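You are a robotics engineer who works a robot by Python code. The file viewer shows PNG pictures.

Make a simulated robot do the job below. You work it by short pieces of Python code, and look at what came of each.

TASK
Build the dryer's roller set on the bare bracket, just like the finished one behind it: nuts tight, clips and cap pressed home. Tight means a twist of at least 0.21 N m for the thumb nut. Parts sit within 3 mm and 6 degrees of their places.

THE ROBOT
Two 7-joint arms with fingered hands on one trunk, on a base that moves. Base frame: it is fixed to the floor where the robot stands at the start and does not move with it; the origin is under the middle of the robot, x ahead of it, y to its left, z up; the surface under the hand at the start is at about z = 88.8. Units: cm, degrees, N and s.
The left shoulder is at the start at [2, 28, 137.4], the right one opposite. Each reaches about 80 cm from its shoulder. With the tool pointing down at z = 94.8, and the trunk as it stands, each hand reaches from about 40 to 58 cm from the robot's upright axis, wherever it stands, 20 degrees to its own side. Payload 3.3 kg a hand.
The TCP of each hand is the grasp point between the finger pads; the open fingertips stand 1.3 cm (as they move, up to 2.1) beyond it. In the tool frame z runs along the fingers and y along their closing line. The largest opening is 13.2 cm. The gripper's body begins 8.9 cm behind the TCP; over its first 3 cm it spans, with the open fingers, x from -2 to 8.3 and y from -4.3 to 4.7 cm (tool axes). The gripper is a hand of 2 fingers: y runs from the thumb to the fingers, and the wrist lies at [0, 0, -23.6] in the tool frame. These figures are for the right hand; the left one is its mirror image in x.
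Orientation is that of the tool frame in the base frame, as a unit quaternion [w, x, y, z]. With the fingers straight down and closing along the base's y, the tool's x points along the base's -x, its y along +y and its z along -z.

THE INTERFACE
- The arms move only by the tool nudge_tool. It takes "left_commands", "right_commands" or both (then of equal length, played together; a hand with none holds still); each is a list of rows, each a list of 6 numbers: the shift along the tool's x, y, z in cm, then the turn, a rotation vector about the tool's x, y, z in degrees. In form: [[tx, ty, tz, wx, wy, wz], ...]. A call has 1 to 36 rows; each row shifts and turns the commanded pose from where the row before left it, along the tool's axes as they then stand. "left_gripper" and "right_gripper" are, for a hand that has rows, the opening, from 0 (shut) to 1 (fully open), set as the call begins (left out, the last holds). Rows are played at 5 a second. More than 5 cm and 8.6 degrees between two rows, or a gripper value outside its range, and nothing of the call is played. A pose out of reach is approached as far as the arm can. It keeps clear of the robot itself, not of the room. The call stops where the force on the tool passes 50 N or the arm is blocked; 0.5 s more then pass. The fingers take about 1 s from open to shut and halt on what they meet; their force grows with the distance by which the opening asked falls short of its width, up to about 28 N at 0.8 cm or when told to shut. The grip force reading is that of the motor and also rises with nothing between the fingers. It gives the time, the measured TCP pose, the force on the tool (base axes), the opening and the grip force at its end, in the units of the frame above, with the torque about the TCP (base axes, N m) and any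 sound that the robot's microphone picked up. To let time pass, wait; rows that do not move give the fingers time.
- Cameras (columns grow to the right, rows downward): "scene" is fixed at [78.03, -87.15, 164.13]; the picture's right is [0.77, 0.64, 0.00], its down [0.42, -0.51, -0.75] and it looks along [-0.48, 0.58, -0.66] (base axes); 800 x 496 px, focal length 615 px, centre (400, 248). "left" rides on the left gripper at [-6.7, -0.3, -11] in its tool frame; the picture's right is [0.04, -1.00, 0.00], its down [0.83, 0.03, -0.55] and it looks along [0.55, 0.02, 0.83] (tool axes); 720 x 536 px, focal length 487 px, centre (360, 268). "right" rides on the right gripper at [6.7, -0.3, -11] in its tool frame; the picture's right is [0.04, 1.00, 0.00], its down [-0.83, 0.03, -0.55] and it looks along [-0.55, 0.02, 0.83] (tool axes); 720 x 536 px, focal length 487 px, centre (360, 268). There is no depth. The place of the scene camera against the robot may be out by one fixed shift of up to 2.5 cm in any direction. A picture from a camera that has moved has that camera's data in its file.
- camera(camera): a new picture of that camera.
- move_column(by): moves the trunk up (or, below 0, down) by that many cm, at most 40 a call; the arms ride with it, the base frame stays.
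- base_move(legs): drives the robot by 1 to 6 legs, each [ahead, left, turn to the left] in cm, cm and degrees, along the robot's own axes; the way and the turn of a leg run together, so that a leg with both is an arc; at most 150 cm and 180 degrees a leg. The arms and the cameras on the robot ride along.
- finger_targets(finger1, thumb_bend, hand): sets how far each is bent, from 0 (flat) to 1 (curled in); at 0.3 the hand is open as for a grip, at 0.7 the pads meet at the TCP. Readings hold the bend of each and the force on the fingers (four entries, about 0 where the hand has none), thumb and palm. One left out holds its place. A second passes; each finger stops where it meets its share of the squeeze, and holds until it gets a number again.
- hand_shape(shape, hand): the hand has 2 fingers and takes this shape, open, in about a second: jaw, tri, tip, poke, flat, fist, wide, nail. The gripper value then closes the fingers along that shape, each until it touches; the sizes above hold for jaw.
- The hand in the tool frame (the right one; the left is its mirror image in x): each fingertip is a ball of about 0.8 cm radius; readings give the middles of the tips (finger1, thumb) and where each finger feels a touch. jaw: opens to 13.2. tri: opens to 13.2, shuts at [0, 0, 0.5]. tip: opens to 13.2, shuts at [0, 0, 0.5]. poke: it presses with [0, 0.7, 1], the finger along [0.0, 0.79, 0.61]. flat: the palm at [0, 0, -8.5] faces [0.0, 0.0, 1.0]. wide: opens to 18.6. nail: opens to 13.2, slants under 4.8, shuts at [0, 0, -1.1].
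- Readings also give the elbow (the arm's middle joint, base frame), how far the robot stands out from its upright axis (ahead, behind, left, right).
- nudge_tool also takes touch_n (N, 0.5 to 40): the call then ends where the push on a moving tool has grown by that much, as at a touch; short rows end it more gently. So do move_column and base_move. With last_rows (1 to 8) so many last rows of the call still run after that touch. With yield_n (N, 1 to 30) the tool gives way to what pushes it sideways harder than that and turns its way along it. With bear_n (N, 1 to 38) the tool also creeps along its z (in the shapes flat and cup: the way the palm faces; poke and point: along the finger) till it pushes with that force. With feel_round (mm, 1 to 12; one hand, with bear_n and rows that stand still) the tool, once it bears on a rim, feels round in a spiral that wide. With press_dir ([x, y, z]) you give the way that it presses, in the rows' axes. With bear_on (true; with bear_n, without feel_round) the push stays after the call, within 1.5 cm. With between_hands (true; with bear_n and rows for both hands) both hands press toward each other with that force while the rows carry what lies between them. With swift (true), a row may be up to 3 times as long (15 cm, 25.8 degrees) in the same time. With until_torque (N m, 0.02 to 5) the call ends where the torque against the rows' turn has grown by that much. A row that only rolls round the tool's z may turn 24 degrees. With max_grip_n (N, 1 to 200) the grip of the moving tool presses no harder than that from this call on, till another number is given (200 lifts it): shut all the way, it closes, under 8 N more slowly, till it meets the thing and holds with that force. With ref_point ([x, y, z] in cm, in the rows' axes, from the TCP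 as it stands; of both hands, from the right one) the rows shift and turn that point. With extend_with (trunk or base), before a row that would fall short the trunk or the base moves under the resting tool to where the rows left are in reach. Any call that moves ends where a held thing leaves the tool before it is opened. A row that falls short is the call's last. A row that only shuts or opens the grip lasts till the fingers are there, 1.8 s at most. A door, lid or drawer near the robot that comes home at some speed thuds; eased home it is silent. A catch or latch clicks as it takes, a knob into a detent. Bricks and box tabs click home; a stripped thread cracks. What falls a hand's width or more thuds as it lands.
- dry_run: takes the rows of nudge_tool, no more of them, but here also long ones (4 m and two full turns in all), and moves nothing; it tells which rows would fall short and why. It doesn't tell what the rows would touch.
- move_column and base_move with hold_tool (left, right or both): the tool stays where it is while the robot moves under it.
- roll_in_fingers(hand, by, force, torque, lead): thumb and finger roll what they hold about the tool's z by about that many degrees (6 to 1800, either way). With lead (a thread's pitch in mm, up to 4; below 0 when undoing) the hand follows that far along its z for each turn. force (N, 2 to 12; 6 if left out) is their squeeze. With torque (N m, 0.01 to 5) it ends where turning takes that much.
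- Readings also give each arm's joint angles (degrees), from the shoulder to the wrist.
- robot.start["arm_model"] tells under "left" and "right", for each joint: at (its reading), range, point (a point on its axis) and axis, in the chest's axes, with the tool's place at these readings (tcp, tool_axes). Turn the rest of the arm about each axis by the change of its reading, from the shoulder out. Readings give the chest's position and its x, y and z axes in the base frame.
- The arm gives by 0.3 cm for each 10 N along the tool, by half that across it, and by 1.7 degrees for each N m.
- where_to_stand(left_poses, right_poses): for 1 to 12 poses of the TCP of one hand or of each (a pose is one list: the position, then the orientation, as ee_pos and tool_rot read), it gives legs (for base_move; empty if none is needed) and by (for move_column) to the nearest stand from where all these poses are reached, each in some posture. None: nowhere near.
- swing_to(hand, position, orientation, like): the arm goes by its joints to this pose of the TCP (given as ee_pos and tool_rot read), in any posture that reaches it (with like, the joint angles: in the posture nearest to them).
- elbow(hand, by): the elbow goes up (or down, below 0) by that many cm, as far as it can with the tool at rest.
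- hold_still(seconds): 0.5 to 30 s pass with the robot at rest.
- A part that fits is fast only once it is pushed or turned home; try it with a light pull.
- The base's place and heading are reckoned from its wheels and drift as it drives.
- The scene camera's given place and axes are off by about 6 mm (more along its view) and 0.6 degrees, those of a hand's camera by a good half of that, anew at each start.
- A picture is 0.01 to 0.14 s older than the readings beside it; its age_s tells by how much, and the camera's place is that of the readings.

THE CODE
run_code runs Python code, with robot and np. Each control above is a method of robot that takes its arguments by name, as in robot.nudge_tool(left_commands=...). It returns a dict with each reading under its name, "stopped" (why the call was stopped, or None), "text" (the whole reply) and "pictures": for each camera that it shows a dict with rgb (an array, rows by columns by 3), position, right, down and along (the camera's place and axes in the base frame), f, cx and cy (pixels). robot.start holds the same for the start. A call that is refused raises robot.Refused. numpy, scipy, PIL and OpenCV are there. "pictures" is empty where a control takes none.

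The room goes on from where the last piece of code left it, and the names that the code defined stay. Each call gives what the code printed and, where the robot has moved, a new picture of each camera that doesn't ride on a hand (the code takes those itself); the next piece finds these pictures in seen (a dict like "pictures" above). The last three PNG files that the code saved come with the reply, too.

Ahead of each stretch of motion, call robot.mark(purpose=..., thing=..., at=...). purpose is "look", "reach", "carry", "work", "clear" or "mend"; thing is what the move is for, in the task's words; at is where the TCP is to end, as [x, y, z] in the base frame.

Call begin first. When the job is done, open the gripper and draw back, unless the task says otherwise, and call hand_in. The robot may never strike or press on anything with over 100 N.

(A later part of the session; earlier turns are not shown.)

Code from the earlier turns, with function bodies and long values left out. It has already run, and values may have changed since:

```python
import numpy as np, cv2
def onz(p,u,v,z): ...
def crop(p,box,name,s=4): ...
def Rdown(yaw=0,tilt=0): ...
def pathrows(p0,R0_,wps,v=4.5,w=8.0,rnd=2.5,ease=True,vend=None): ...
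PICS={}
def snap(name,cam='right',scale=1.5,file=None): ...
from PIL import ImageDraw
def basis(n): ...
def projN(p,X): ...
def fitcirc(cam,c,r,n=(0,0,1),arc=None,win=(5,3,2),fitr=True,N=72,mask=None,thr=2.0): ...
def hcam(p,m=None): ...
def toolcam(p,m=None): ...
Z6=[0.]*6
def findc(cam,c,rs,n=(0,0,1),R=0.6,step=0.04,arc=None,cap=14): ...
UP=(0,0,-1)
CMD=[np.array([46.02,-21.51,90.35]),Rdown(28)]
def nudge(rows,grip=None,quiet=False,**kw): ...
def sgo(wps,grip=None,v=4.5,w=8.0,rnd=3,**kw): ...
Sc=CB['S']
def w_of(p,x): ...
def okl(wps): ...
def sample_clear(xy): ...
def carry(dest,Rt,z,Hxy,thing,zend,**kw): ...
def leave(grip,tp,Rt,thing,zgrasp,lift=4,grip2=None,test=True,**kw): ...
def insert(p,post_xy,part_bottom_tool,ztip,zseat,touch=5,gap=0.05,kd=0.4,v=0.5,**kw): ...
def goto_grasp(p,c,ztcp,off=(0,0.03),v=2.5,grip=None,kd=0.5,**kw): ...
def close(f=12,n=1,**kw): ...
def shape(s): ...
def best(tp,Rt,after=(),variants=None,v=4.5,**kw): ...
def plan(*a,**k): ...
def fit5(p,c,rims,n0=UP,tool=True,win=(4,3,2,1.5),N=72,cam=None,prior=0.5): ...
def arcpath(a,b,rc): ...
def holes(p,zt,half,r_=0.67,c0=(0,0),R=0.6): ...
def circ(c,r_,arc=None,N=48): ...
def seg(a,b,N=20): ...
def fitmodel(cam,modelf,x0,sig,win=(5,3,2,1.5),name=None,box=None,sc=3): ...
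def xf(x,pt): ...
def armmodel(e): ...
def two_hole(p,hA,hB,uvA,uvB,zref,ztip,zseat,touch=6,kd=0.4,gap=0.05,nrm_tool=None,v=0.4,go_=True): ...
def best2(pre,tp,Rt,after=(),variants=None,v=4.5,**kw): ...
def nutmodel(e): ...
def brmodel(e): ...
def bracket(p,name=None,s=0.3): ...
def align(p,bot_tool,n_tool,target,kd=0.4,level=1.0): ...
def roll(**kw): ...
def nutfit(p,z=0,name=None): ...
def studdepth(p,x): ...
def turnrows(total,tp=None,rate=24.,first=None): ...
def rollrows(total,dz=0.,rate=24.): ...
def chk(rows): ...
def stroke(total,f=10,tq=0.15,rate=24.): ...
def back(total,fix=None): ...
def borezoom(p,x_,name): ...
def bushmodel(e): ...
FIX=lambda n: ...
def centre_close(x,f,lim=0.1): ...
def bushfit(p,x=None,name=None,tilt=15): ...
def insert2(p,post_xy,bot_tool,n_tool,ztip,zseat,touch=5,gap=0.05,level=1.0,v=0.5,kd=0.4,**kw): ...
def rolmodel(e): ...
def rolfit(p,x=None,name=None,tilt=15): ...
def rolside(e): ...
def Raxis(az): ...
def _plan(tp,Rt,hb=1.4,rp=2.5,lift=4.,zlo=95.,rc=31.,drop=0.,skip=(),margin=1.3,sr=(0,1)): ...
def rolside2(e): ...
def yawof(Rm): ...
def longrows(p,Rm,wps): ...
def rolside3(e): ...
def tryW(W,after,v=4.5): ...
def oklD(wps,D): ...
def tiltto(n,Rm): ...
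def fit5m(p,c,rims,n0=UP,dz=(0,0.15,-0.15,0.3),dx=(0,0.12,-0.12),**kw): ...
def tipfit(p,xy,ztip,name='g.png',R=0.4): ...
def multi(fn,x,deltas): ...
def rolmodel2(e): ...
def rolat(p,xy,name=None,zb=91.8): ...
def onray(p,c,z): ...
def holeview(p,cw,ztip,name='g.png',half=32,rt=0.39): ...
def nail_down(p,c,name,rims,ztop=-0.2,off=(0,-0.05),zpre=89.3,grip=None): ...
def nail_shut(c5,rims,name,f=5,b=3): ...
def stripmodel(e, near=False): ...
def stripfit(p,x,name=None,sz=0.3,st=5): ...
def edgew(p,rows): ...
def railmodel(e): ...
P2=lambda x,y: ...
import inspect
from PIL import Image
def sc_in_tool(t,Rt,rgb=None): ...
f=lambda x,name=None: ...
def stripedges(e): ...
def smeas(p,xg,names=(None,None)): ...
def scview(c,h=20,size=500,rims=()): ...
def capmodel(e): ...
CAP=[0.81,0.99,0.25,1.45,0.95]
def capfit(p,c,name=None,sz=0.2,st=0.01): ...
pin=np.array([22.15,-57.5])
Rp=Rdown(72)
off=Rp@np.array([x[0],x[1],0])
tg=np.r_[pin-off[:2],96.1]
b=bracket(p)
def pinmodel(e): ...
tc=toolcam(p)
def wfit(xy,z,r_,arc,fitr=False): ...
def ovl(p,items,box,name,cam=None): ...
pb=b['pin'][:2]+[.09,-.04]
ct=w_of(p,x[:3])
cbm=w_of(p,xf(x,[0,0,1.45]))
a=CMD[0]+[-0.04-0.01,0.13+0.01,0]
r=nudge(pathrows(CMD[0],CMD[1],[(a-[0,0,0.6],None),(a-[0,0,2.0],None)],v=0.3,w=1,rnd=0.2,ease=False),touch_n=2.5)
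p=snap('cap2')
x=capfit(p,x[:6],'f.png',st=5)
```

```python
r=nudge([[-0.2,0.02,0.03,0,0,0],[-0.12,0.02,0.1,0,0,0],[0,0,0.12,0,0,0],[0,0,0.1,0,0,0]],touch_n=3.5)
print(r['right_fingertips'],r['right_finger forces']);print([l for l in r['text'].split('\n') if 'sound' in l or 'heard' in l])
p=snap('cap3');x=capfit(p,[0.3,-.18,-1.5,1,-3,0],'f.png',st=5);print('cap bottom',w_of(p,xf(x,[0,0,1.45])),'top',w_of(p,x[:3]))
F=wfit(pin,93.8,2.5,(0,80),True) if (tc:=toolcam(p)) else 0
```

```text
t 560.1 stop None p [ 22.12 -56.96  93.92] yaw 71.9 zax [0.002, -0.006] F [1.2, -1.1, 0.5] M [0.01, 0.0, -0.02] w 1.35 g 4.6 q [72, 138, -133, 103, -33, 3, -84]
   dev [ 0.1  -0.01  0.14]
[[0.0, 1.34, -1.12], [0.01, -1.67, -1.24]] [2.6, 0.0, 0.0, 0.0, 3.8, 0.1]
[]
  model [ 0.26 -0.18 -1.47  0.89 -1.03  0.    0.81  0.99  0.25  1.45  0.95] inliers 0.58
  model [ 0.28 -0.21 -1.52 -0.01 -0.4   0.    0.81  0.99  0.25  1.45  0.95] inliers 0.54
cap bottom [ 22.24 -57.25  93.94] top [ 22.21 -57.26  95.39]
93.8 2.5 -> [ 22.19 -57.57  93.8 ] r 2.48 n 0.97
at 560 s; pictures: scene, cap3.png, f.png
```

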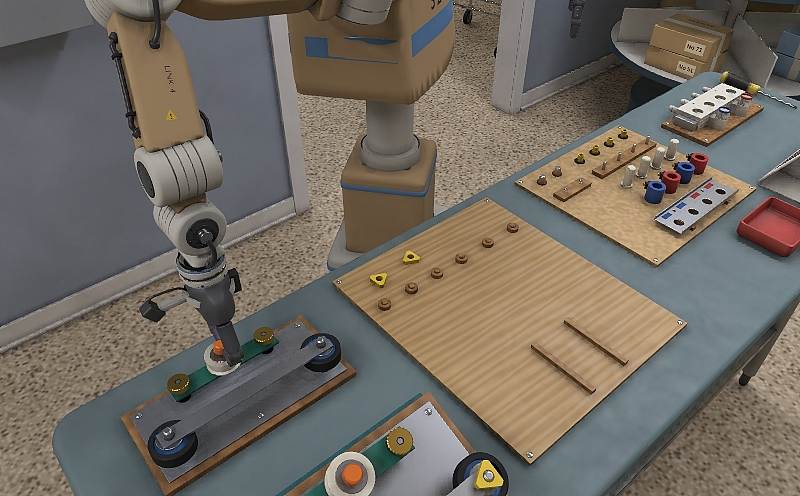

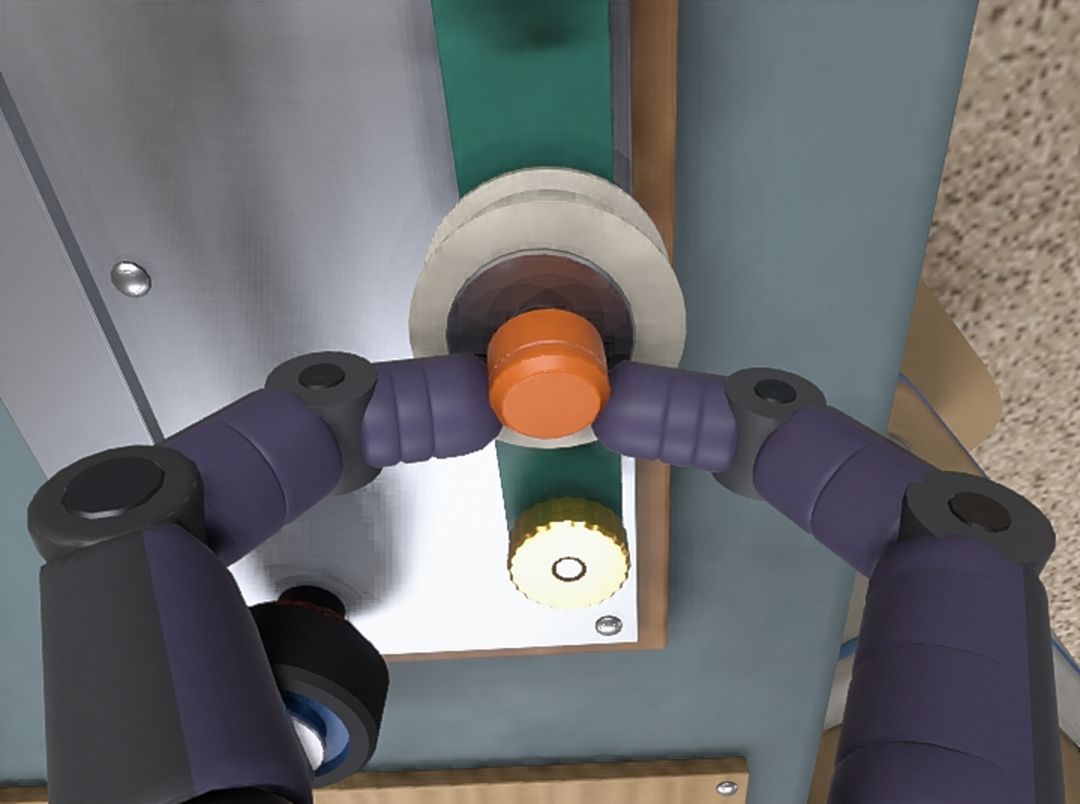

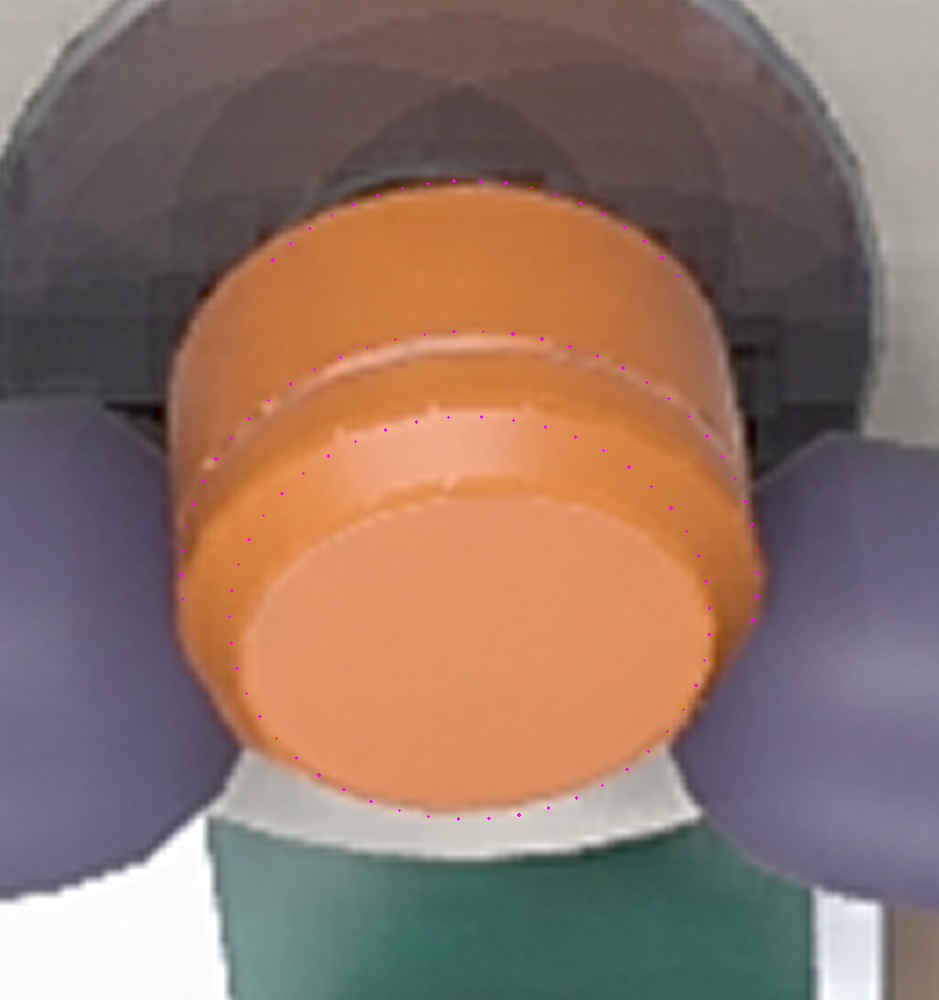

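```python
def capfit(p,c,name=None,sz=0.2,st=8,tl=(0,)):
    tc=toolcam(p)
    f=lambda x,name=None:fitmodel(tc,capmodel,[*x[:6],*CAP],[1,1,sz,st,st,.01]+[.002]*5,win=(5,3,2,1.5),name=name)
    x=multi(f,(list(c)+[0,0,0])[:6],[(a,b,0,0,t_) for a in(0,.15,-.15) for b in(0,.12,-.12) for t_ in tl])
    if name: f(x,name)
    print('  cap bottom',w_of(p,xf(x,[0,0,1.45])),'top',w_of(p,x[:3]))
    return x
x=capfit(p,[0.15,-.18,-1.5,1,12,0],'f.png',tl=(0,6,-6))
for nm,cc in(('cap2',[0.36,-.18,-1.5,2,-9,0]),('cap1',[0.28,-.18,-1.6,2,0,0])):
    capfit(PICS[nm],cc,tl=(0,4,-4))
Sc['rgb']=seen['scene']['rgb'];crop(Sc,(195,325,250,380),'h.png',16)
```

```text
model [ 0.03 -0.17 -1.38  3.66 13.18 -0.    0.81  0.99  0.25  1.45  0.95] inliers 0.86
  model [ 0.02 -0.17 -1.36  3.78 13.12 -0.    0.81  0.99  0.25  1.45  0.95] inliers 0.83
  cap bottom [ 22.26 -57.39  93.9 ] top [ 22.27 -57.04  95.3 ]
  model [ 0.29 -0.17 -1.44  3.24 -7.21  0.    0.81  0.99  0.25  1.45  0.95] inliers 0.87
  cap bottom [ 22.13 -57.59  94.26] top [ 22.   -57.73  95.69]
  model [ 0.27 -0.18 -1.52  2.75  4.19 -0.    0.81  0.99  0.25  1.45  0.95] inliers 0.84
  cap bottom [ 22.11 -57.77  96.11] top [ 22.08 -57.64  97.56]
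at 560 s; pictures: f.png, h.png
```

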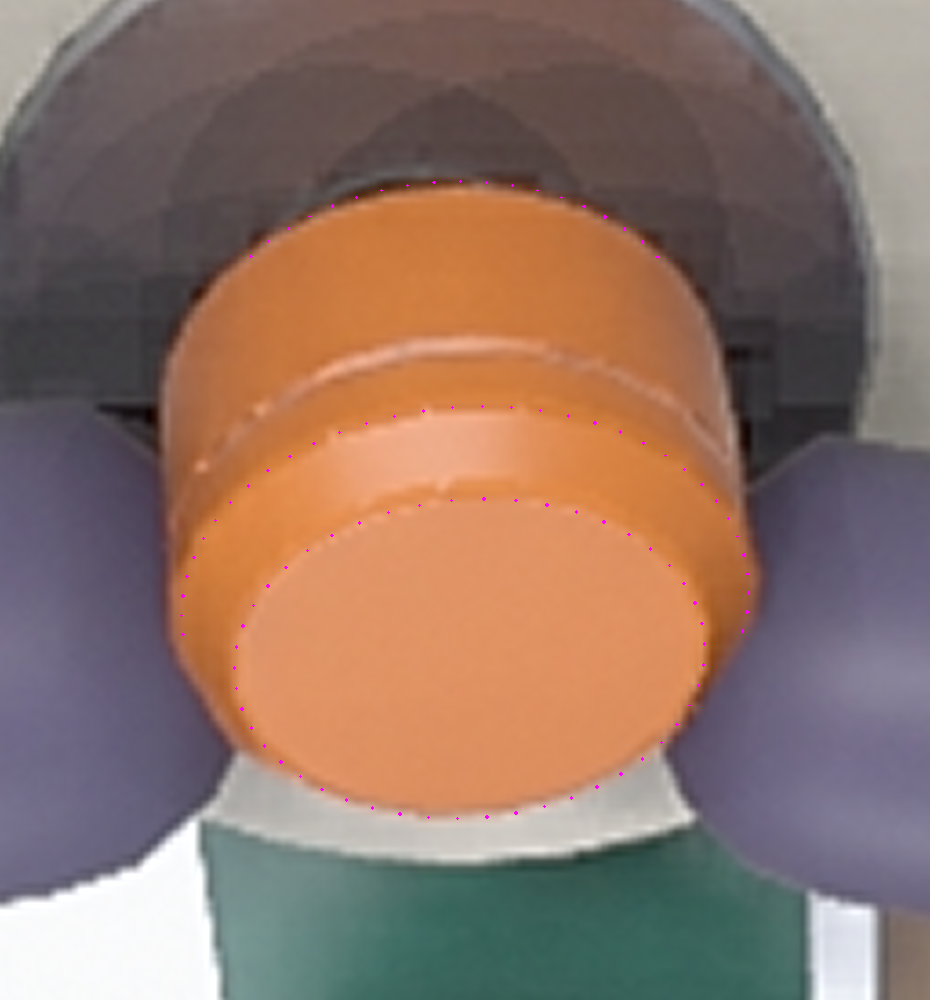

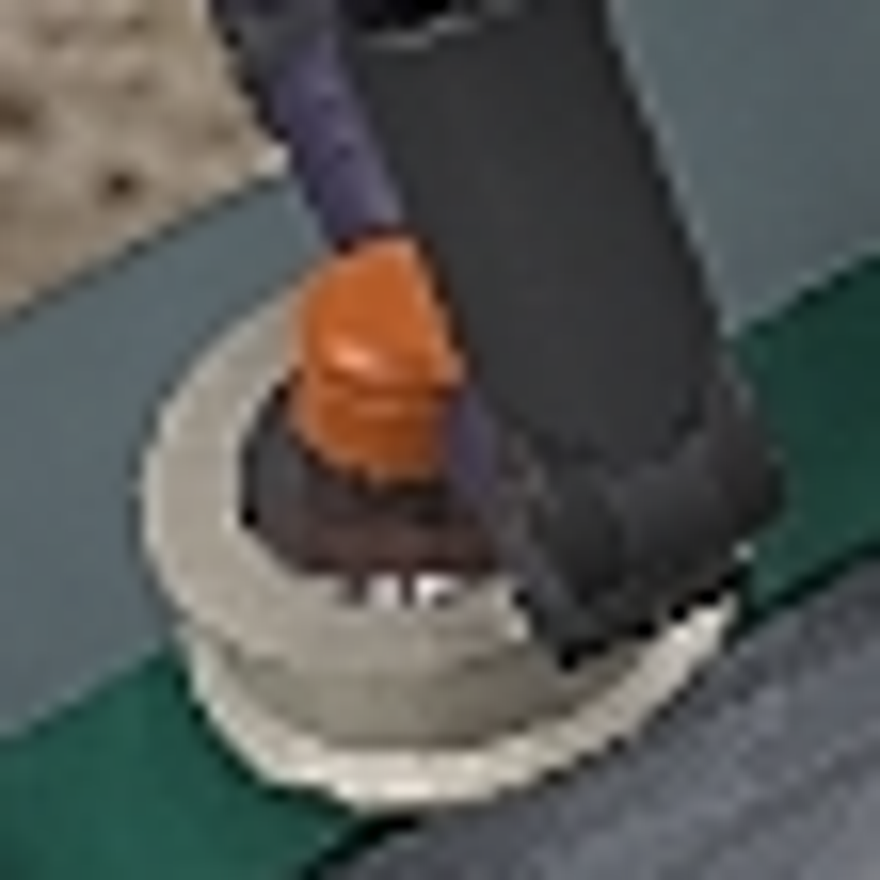

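```python
r=nudge([[0.15,0,0.0,0,0,0],[0.12,0,0.03,0,0,0]],touch_n=3.5)
print(r['right_fingertips'],r['right_finger forces']);print([l for l in r['text'].split('\n') if 'sound' in l or 'heard' in l])
CAP=[0.795,0.97,0.245,1.42,0.93]
p=snap('cap4');x=capfit(p,[0.3,-.18,-1.6,2,3,0],'f.png',tl=(0,5,-5))
tc=toolcam(p);F=wfit(pin,93.8,2.5,(0,80),True)
```

```text
t 561.0 stop None p [ 21.99 -57.16  93.9 ] yaw 72.0 zax [0.0, -0.007] F [1.1, 0.8, 0.4] M [-0.01, -0.02, -0.02] w 1.36 g 4.2 q [72, 138, -133, 102, -33, 3, -84]
   dev [0.03 0.05 0.12]
[[0.0, 1.34, -1.12], [0.01, -1.67, -1.24]] [2.9, 0.1, 0.1, 0.0, 4.5, 0.1]
[]
  model [ 0.36 -0.19 -1.71  5.07  1.71  0.    0.79  0.97  0.25  1.42  0.93] inliers 0.80
  model [ 0.37 -0.19 -1.74  5.28  1.67  0.    0.79  0.97  0.25  1.42  0.93] inliers 0.73
  cap bottom [ 22.17 -57.64  94.17] top [ 22.06 -57.55  95.62]
93.8 2.5 -> [ 22.14 -57.59  93.8 ] r 2.49 n 0.94
at 561 s; pictures: scene, cap4.png, f.png
```

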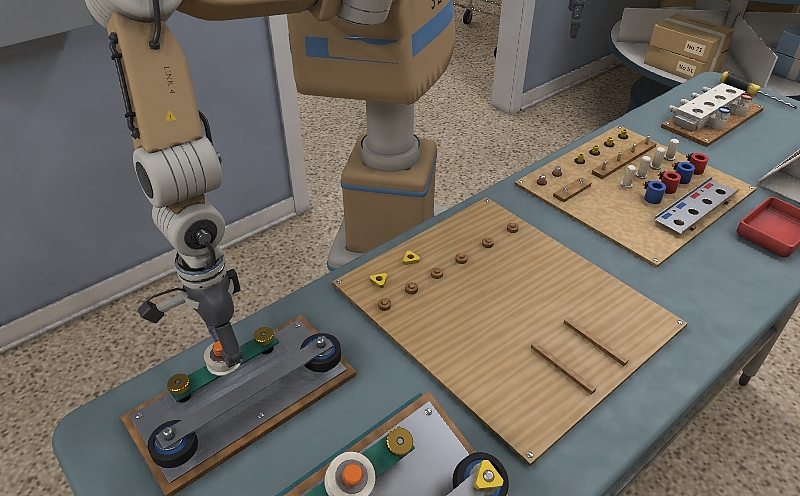

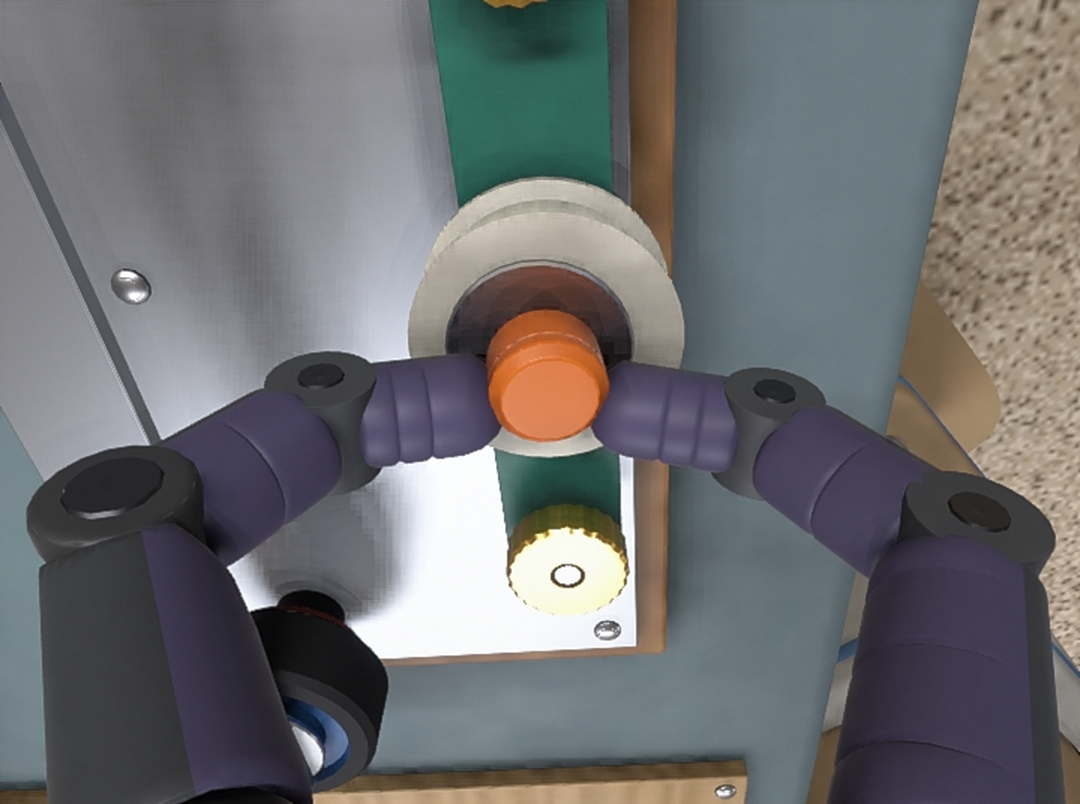

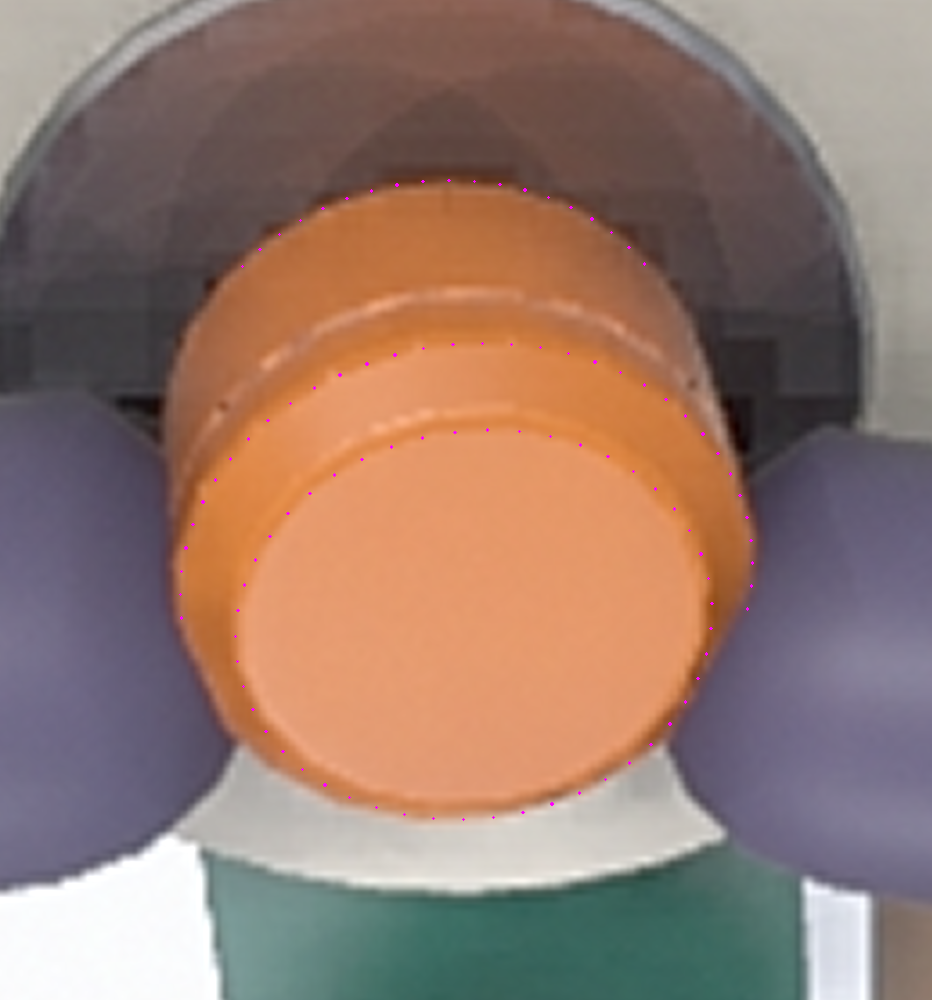

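```python
robot.mark(purpose='work',thing='orange cap',at=[22.13,-57.58,95.3])
r=nudge([Z6,Z6,[0,0,-0.5,0,0,0],[0.1,-0.05,-1.0,0,0,0],[0.25,-0.08,-0.9,0,0,0]],grip=2.9/13.2)
p=snap('cap5');x=capfit(p,[0.0,-.05,0.7,0,0,0],'f.png',tl=(0,5,-5),sz=0.4)
tc=toolcam(p);F=wfit(pin,93.8,2.5,(0,110),True);F=wfit(pin,94.05,1.66,(0,110),True)
print([l for l in r['text'].split('\n') if 'sound' in l or 'heard' in l])
```

```text
t 563.3 stop None p [ 22.01 -57.45  96.22] yaw 71.9 zax [0.0, -0.007] F [-0.8, -0.3, -0.9] M [0.03, -0.01, -0.02] w 2.86 g 0.1 q [67, 140, -129, 104, -34, 5, -83]
   dev [0.03 0.11 0.01]
  model [ 0.16 -0.24  0.49  1.94 -0.81 -0.    0.79  0.97  0.25  1.42  0.93] inliers 0.69
  model [ 0.13 -0.27  0.51  0.04  0.11 -0.    0.79  0.97  0.25  1.42  0.93] inliers 0.66
  cap bottom [ 22.24 -57.68  94.28] top [ 22.19 -57.68  95.73]
93.8 2.5 -> [ 22.25 -57.5   93.8 ] r 2.50 n 1.00
94.05 1.66 -> [ 22.33 -57.65  94.05] r 1.66 n 0.91
[]
at 563 s; pictures: scene, cap5.png, f.png
```

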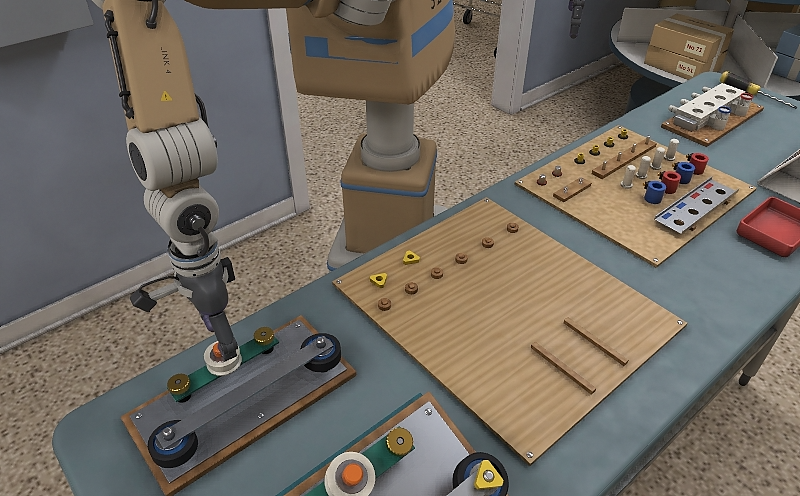

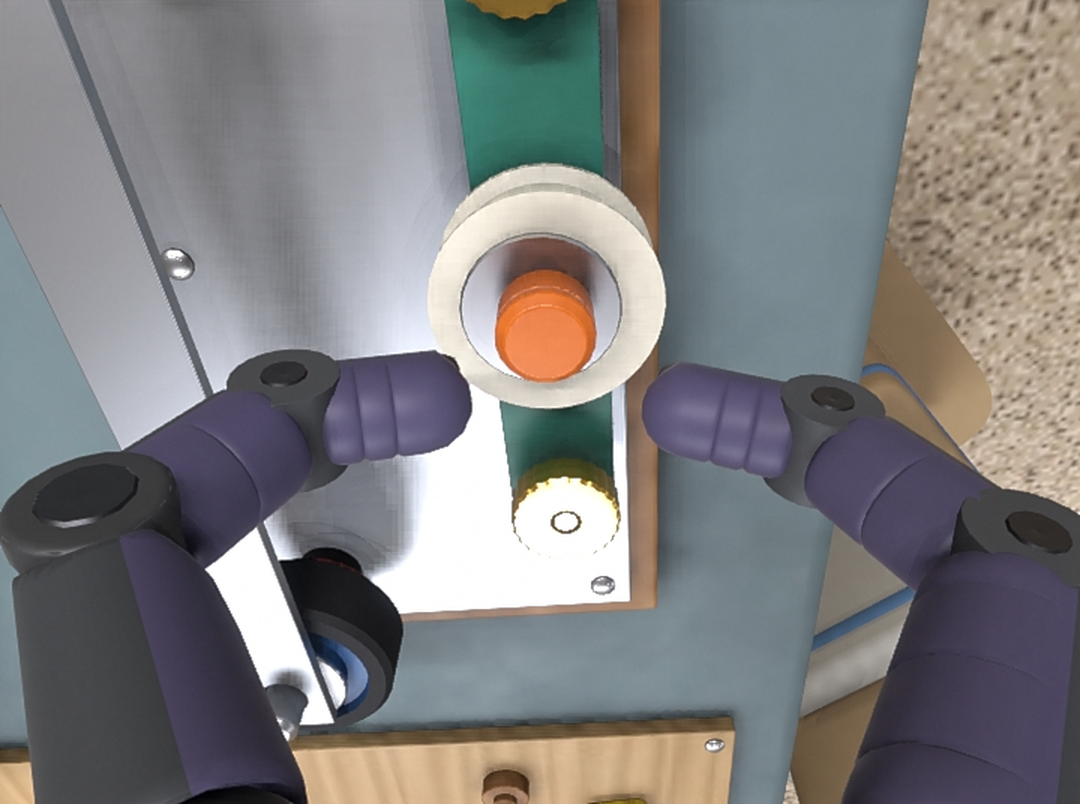

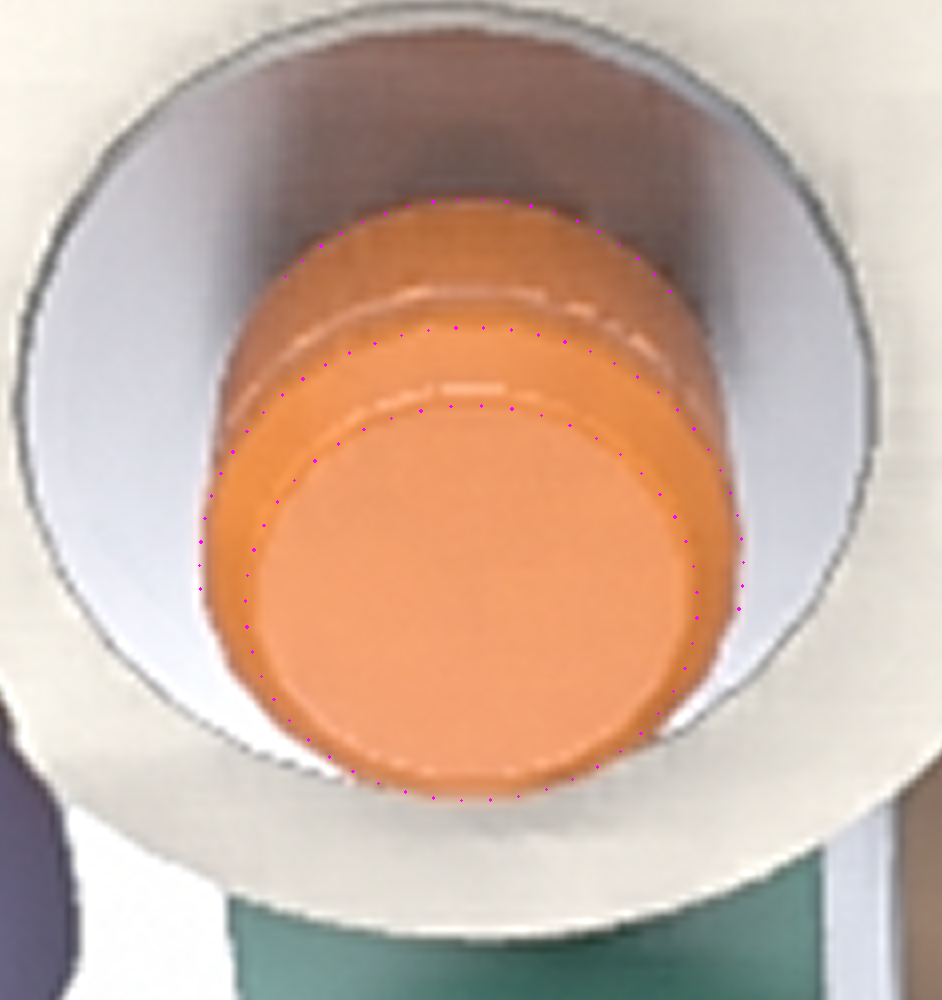

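```python
def snd(r): return [l for l in r['text'].split('\n') if any(k in l.lower() for k in('sound','heard','click','micro'))]
d=CMD[1].T@np.array([0.2,-0.1,0])
r=nudge([[float(d[0]),float(d[1]),0,0,0,0],Z6,[0,0,0.2,0,0,0]]+[[0,0,0.2,0,0,0]]*6,grip=0,max_grip_n=20,touch_n=3)
print(r['right_fingertips'],r['right_finger forces'],snd(r))
p=snap('cap6')
```

```text
t 565.8 stop stopped in row 9 (right hand): the force on the tool changed by as much as was asked; the commanded pose now lies on the row's line, as far along as the tool got p [ 22.11 -57.63  95.13] yaw 71.9 zax [0.0, -0.007] F [0.1, -0.4, 1.1] M [0.02, 0.02, 0.01] w 0.0 g 19.6 q [69, 139, -131, 102, -33, 5, -83]
   >> stopped in row 9 (right hand): the force on the tool changed by as much as was asked; the commanded pose now lies on the row's line, as far along as the tool got
   dev [-0.08  0.01  0.31]
[[-0.05, 0.39, -1.18], [0.0, -0.68, -1.19]] [0.0, 0.0, 0.1, 0.1, 0.0, 0.1] []
at 566 s; pictures: scene, cap6.png
```

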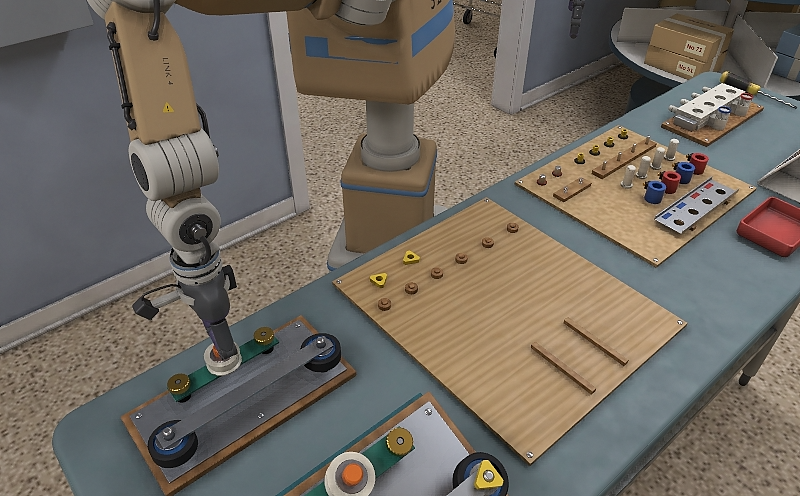

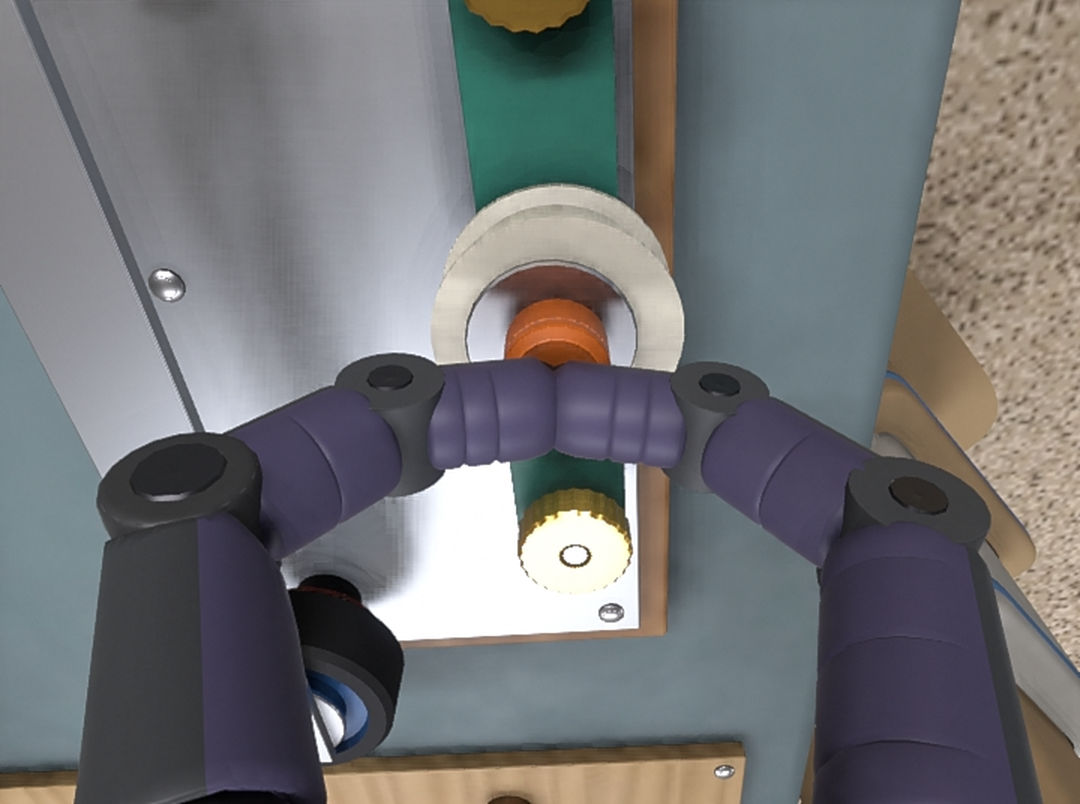

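```python
r=nudge([Z6]*6,bear_n=25)
print(r['text'])
p=snap('cap7')
```

```text
t 567.1 stop None p [ 22.07 -57.56  94.93] yaw 71.8 zax [-0.001, -0.013] F [-0.7, -2.2, 25.0] M [0.01, -0.01, -0.01] w 0.0 g 20.1 q [70, 138, -132, 102, -33, 5, -84]
   >> heard: snap
   dev [-0.04  0.07 -0.2 ]
time: 567.1
left_ee_pos: [26.48, 33.82, 116.77]
left_tool_rot: [-0.001, -0.242, 0.97, 0.0]
left_force: [-0.2, -0.3, -0.7]
left_mean force: [0.2, 0.17, -0.01]
left_wrist_torque: [0.0, -0.01, 0.01]
left_width: 13.18
left_grasp_force: 0.2
left_shape: jaw
left_bend: [0.3, 0.3]
left_finger forces: [0.0, 0.0, 0.0, 0.1, 0.0, 0.0]
left_fingertips: [[0.0, 7.37, 0.48], [-0.01, -7.48, 0.5]]
left_joint angles: [115.0, 24.9, -97.6, 112.0, -84.4, 22.1, -93.4]
left_elbow: [11.09, 47.62, 148.11]
right_ee_pos: [22.07, -57.56, 94.93]
right_tool_rot: [-0.004, -0.586, 0.81, -0.005]
right_force: [-0.7, -2.2, 25.0]
right_mean force: [-0.46, -1.65, 17.9]
right_wrist_torque: [0.01, -0.01, -0.01]
right_width: 0.0
right_grasp_force: 20.1
right_shape: nail
right_bend: [0.77, 0.89]
right_finger forces: [0.0, 0.0, 0.1, 0.0, 0.1, 0.0]
right_fingertips: [[0.02, 0.4, -1.3], [0.0, -0.62, -1.35]]
right_joint angles: [69.7, 138.1, -131.7, 101.7, -33.0, 4.8, -83.5]
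right_elbow: [12.29, -50.28, 141.67]
right joints allow a turn about the tool's z of: [260.0, -110.0]
trunk travel left (down, up): [-64.6, 11.5]
robot x, y, heading: [4.59, 1.08, 27.9]
stands out: [43.7, 29.9, 43.6, 67.1]
chest position: [5.0, 1.3, 136.44]
chest axes: [[0.8826, 0.4701, -0.0035], [-0.4701, 0.8826, -0.0007], [0.0028, 0.0022, 1.0]]
heard: snap
at 567 s; pictures: scene, cap7.png
```

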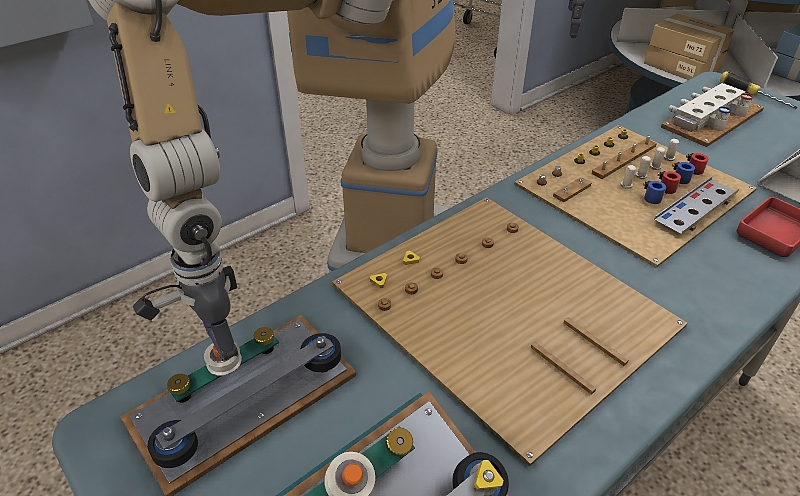

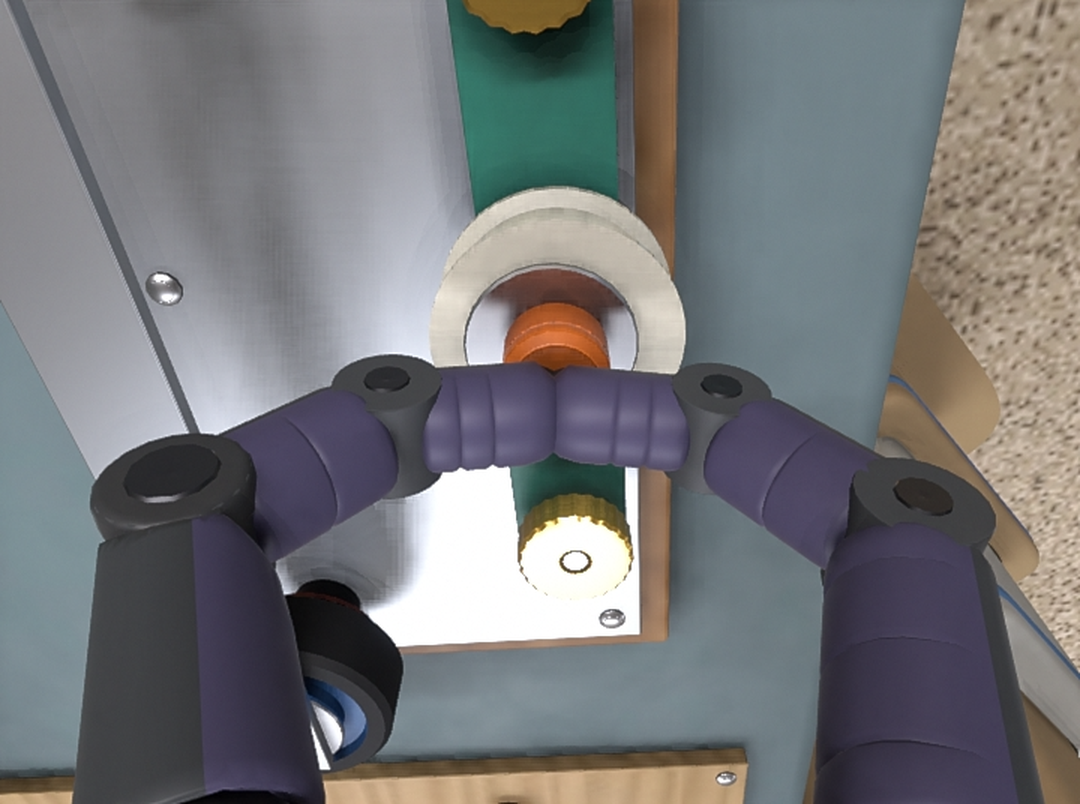

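```python
robot.mark(purpose='clear',thing='orange cap',at=[22.1,-57.5,97.5])
r=nudge([[0,0,-0.8,0,0,0],[0,0,-1.4,0,0,0],[0,0,-1.0,0,0,0]],grip=4.0/13.2)
p=snap('cap8')
ims=[PICS[k]['rgb'] for k in('pre','side','R0','w0','b1','b2','S','L') if PICS[k]['rgb'].shape[:2]==(536,720)]
print([(k,PICS[k]['rgb'].shape) for k in('pre','side','R0','w0','b1','b2','S','L')])
while len(ims)<9: ims.append(np.zeros_like(ims[0]))
Image.fromarray(np.vstack([np.hstack(ims[i:i+3]) for i in(0,3,6)])).save('m.png')
```

```text
t 568.2 stop None p [ 21.95 -57.51  97.29] yaw 71.8 zax [0.0, -0.007] F [0.0, -0.8, -0.3] M [0.01, -0.01, -0.02] w 3.69 g 0.0 q [65, 140, -127, 105, -34, 6, -82]
   dev [-0.12  0.01 -0.84]
[('pre', (536, 720, 3)), ('side', (536, 720, 3)), ('R0', (536, 720, 3)), ('w0', (536, 720, 3)), ('b1', (536, 720, 3)), ('b2', (536, 720, 3)), ('S', (496, 800, 3)), ('L', (536, 720, 3))]
at 568 s; pictures: scene, cap8.png
```

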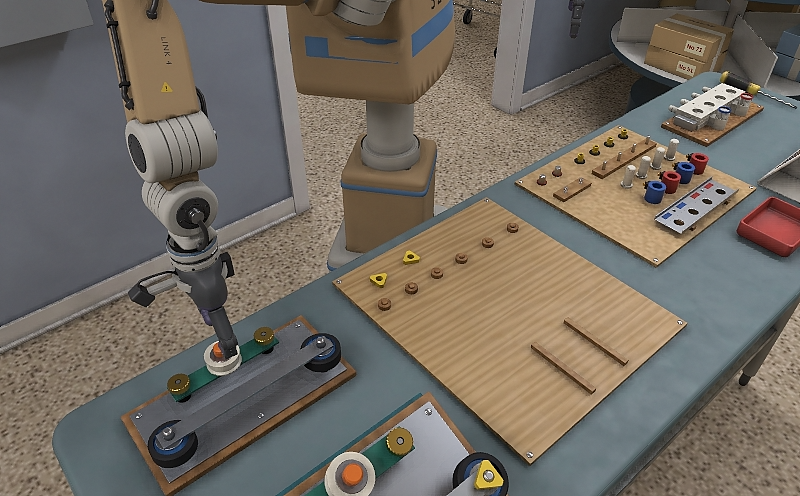

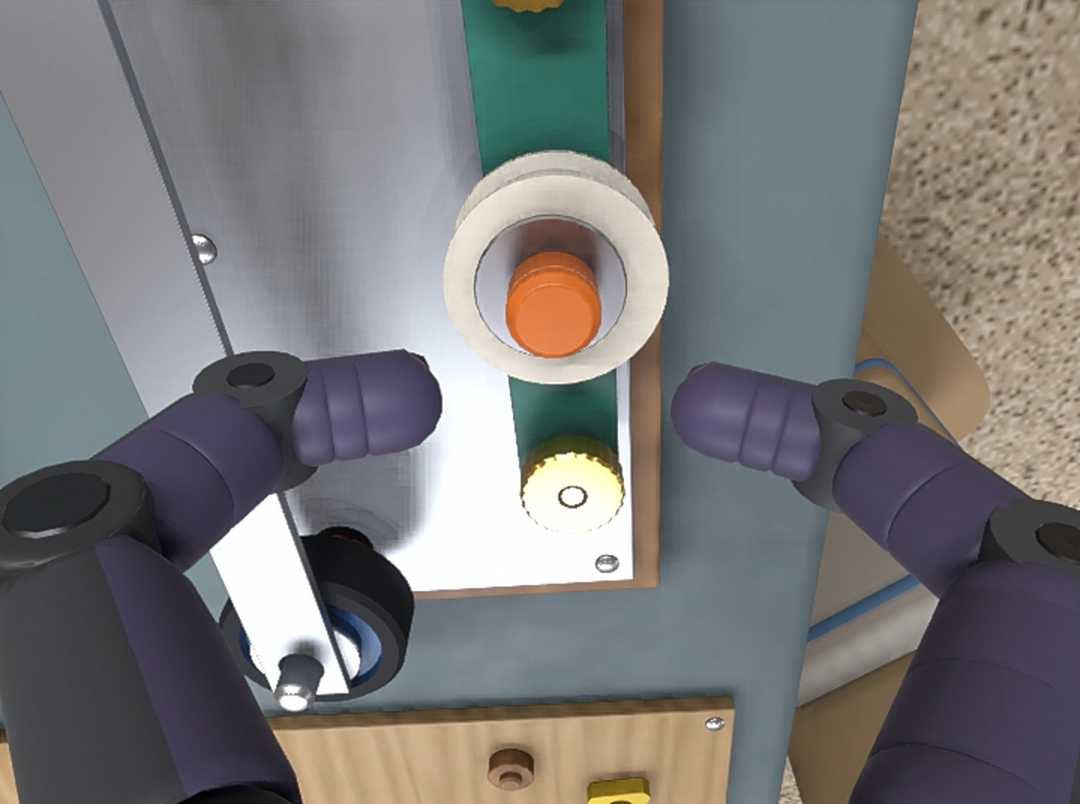

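View m.png

```text
The path m.png is not an absolute path, it should start with `/`. Maybe you meant /m.png?
```

```python
import os;print(os.getcwd())
Image.open('m.png').resize((1620,1206)).save('m2.png')
```

```text
/workdir/runs/start0
at 568 s; pictures: m2.png
```

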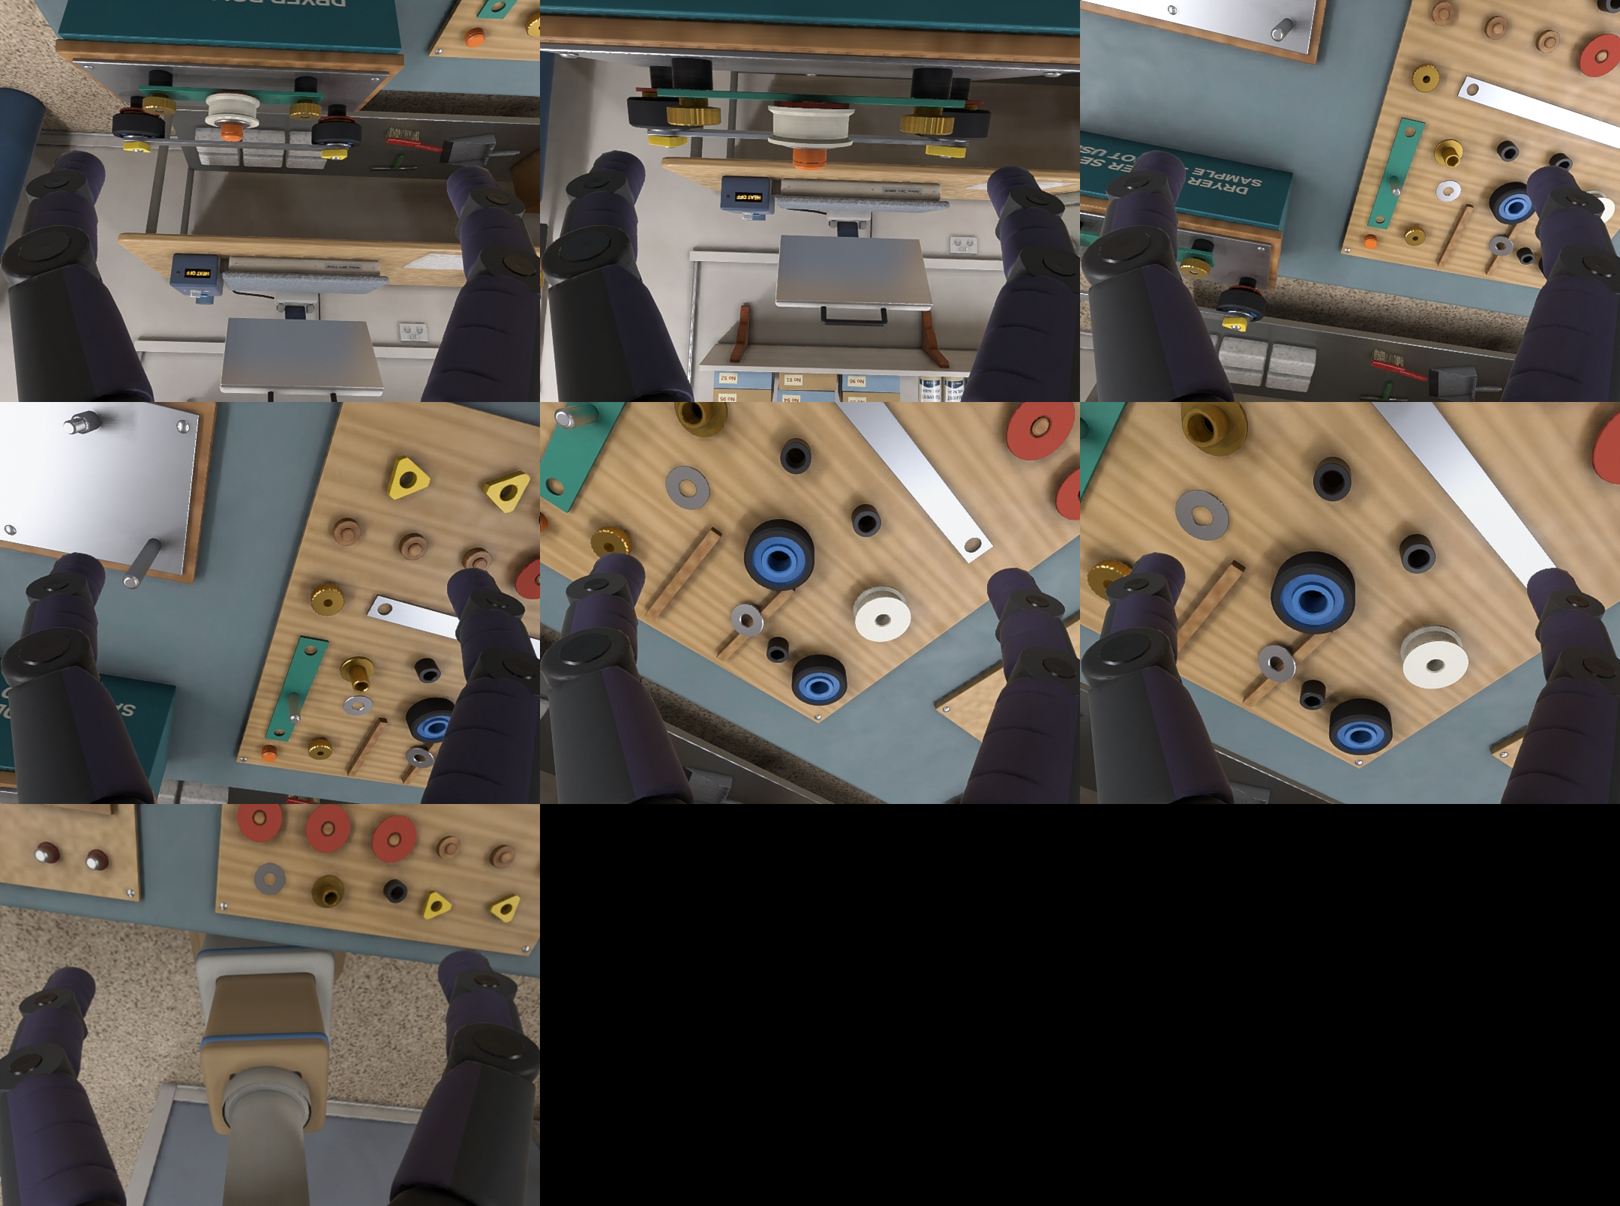

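```python
def clipverts(ri,rc):
    V=[]
    for k in range(3):
        a=np.radians(120*k);n=np.array([np.cos(a),np.sin(a)]);t=np.array([-n[1],n[0]]);hw=(2*ri-rc)*np.tan(np.radians(30))
        V+=[rc*n-hw*t,rc*n+hw*t]
    return np.array(V)
def clipmodel(e,zs=(0,)):   # a corner points along +x; origin = top face
    ri,rc,rh=e[:3];V=clipverts(ri,rc);L=[circ([0,0,0],rh,N=36)]
    for z in zs:
        for i in range(6):
            a,b=V[i],V[(i+1)%6];d=b-a;L.append(seg([*(a+.12*d),z],[*(b-.12*d),z],5 if i%2==0 else 16))
    return L
def clipfitW(cam,xy,z,e=(1.1,1.8,0.63),name=None,se=.002,yaws=range(0,120,10),box=None,win=(3,2,1.5)):
    f=lambda x,name=None:fitmodel(cam,clipmodel,[*x[:6],*e],[1,1,.002,.01,.01,30,se,se,se],win=win,name=name,box=box)
    x=multi(f,[*xy,z,0,0,0],[(0,0,0,0,0,y) for y in yaws])
    if name: x=f(x,name)
    return x
w0=hcam(PICS['w0'])
cA=onz(w0,408/.75,(480-402)/.75,89.55);cB=onz(w0,508/.75,(492-402)/.75,89.55);print(cA,cB)
xA=clipfitW(w0,cA[:2],89.55,se=.3,name='a.png');xB=clipfitW(w0,cB[:2],89.55,se=.3,name='b.png')
q=PICS['pre'];A=Image.fromarray(q['rgb']).crop((140,150,230,220)).resize((720,560),Image.BICUBIC);B=Image.fromarray(q['rgb']).crop((400,160,490,230)).resize((720,560),Image.BICUBIC)
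q=PICS['side'];C=Image.fromarray(q['rgb']).crop((125,150,215,220)).resize((720,560),Image.BICUBIC);D=Image.fromarray(q['rgb']).crop((495,160,585,230)).resize((720,560),Image.BICUBIC)
Image.fromarray(np.vstack([np.hstack([A,B]),np.hstack([C,D])])).save('m.png')
```

```text
[ 27.12 -28.35  89.55] [ 27.71 -20.57  89.55]
  model [ 27.13 -28.34  89.55  -0.    -0.    85.99   1.08   1.64   0.62] inliers 1.00
  model [ 27.13 -28.34  89.55  -0.    -0.    86.06   1.08   1.64   0.62] inliers 1.00
  model [ 27.78 -20.5   89.55  -0.     0.    24.01   1.08   1.82   0.62] inliers 0.92
  model [ 27.78 -20.5   89.55  -0.     0.    24.12   1.08   1.63   0.62] inliers 1.00
at 568 s; pictures: a.png, b.png, m.png
```

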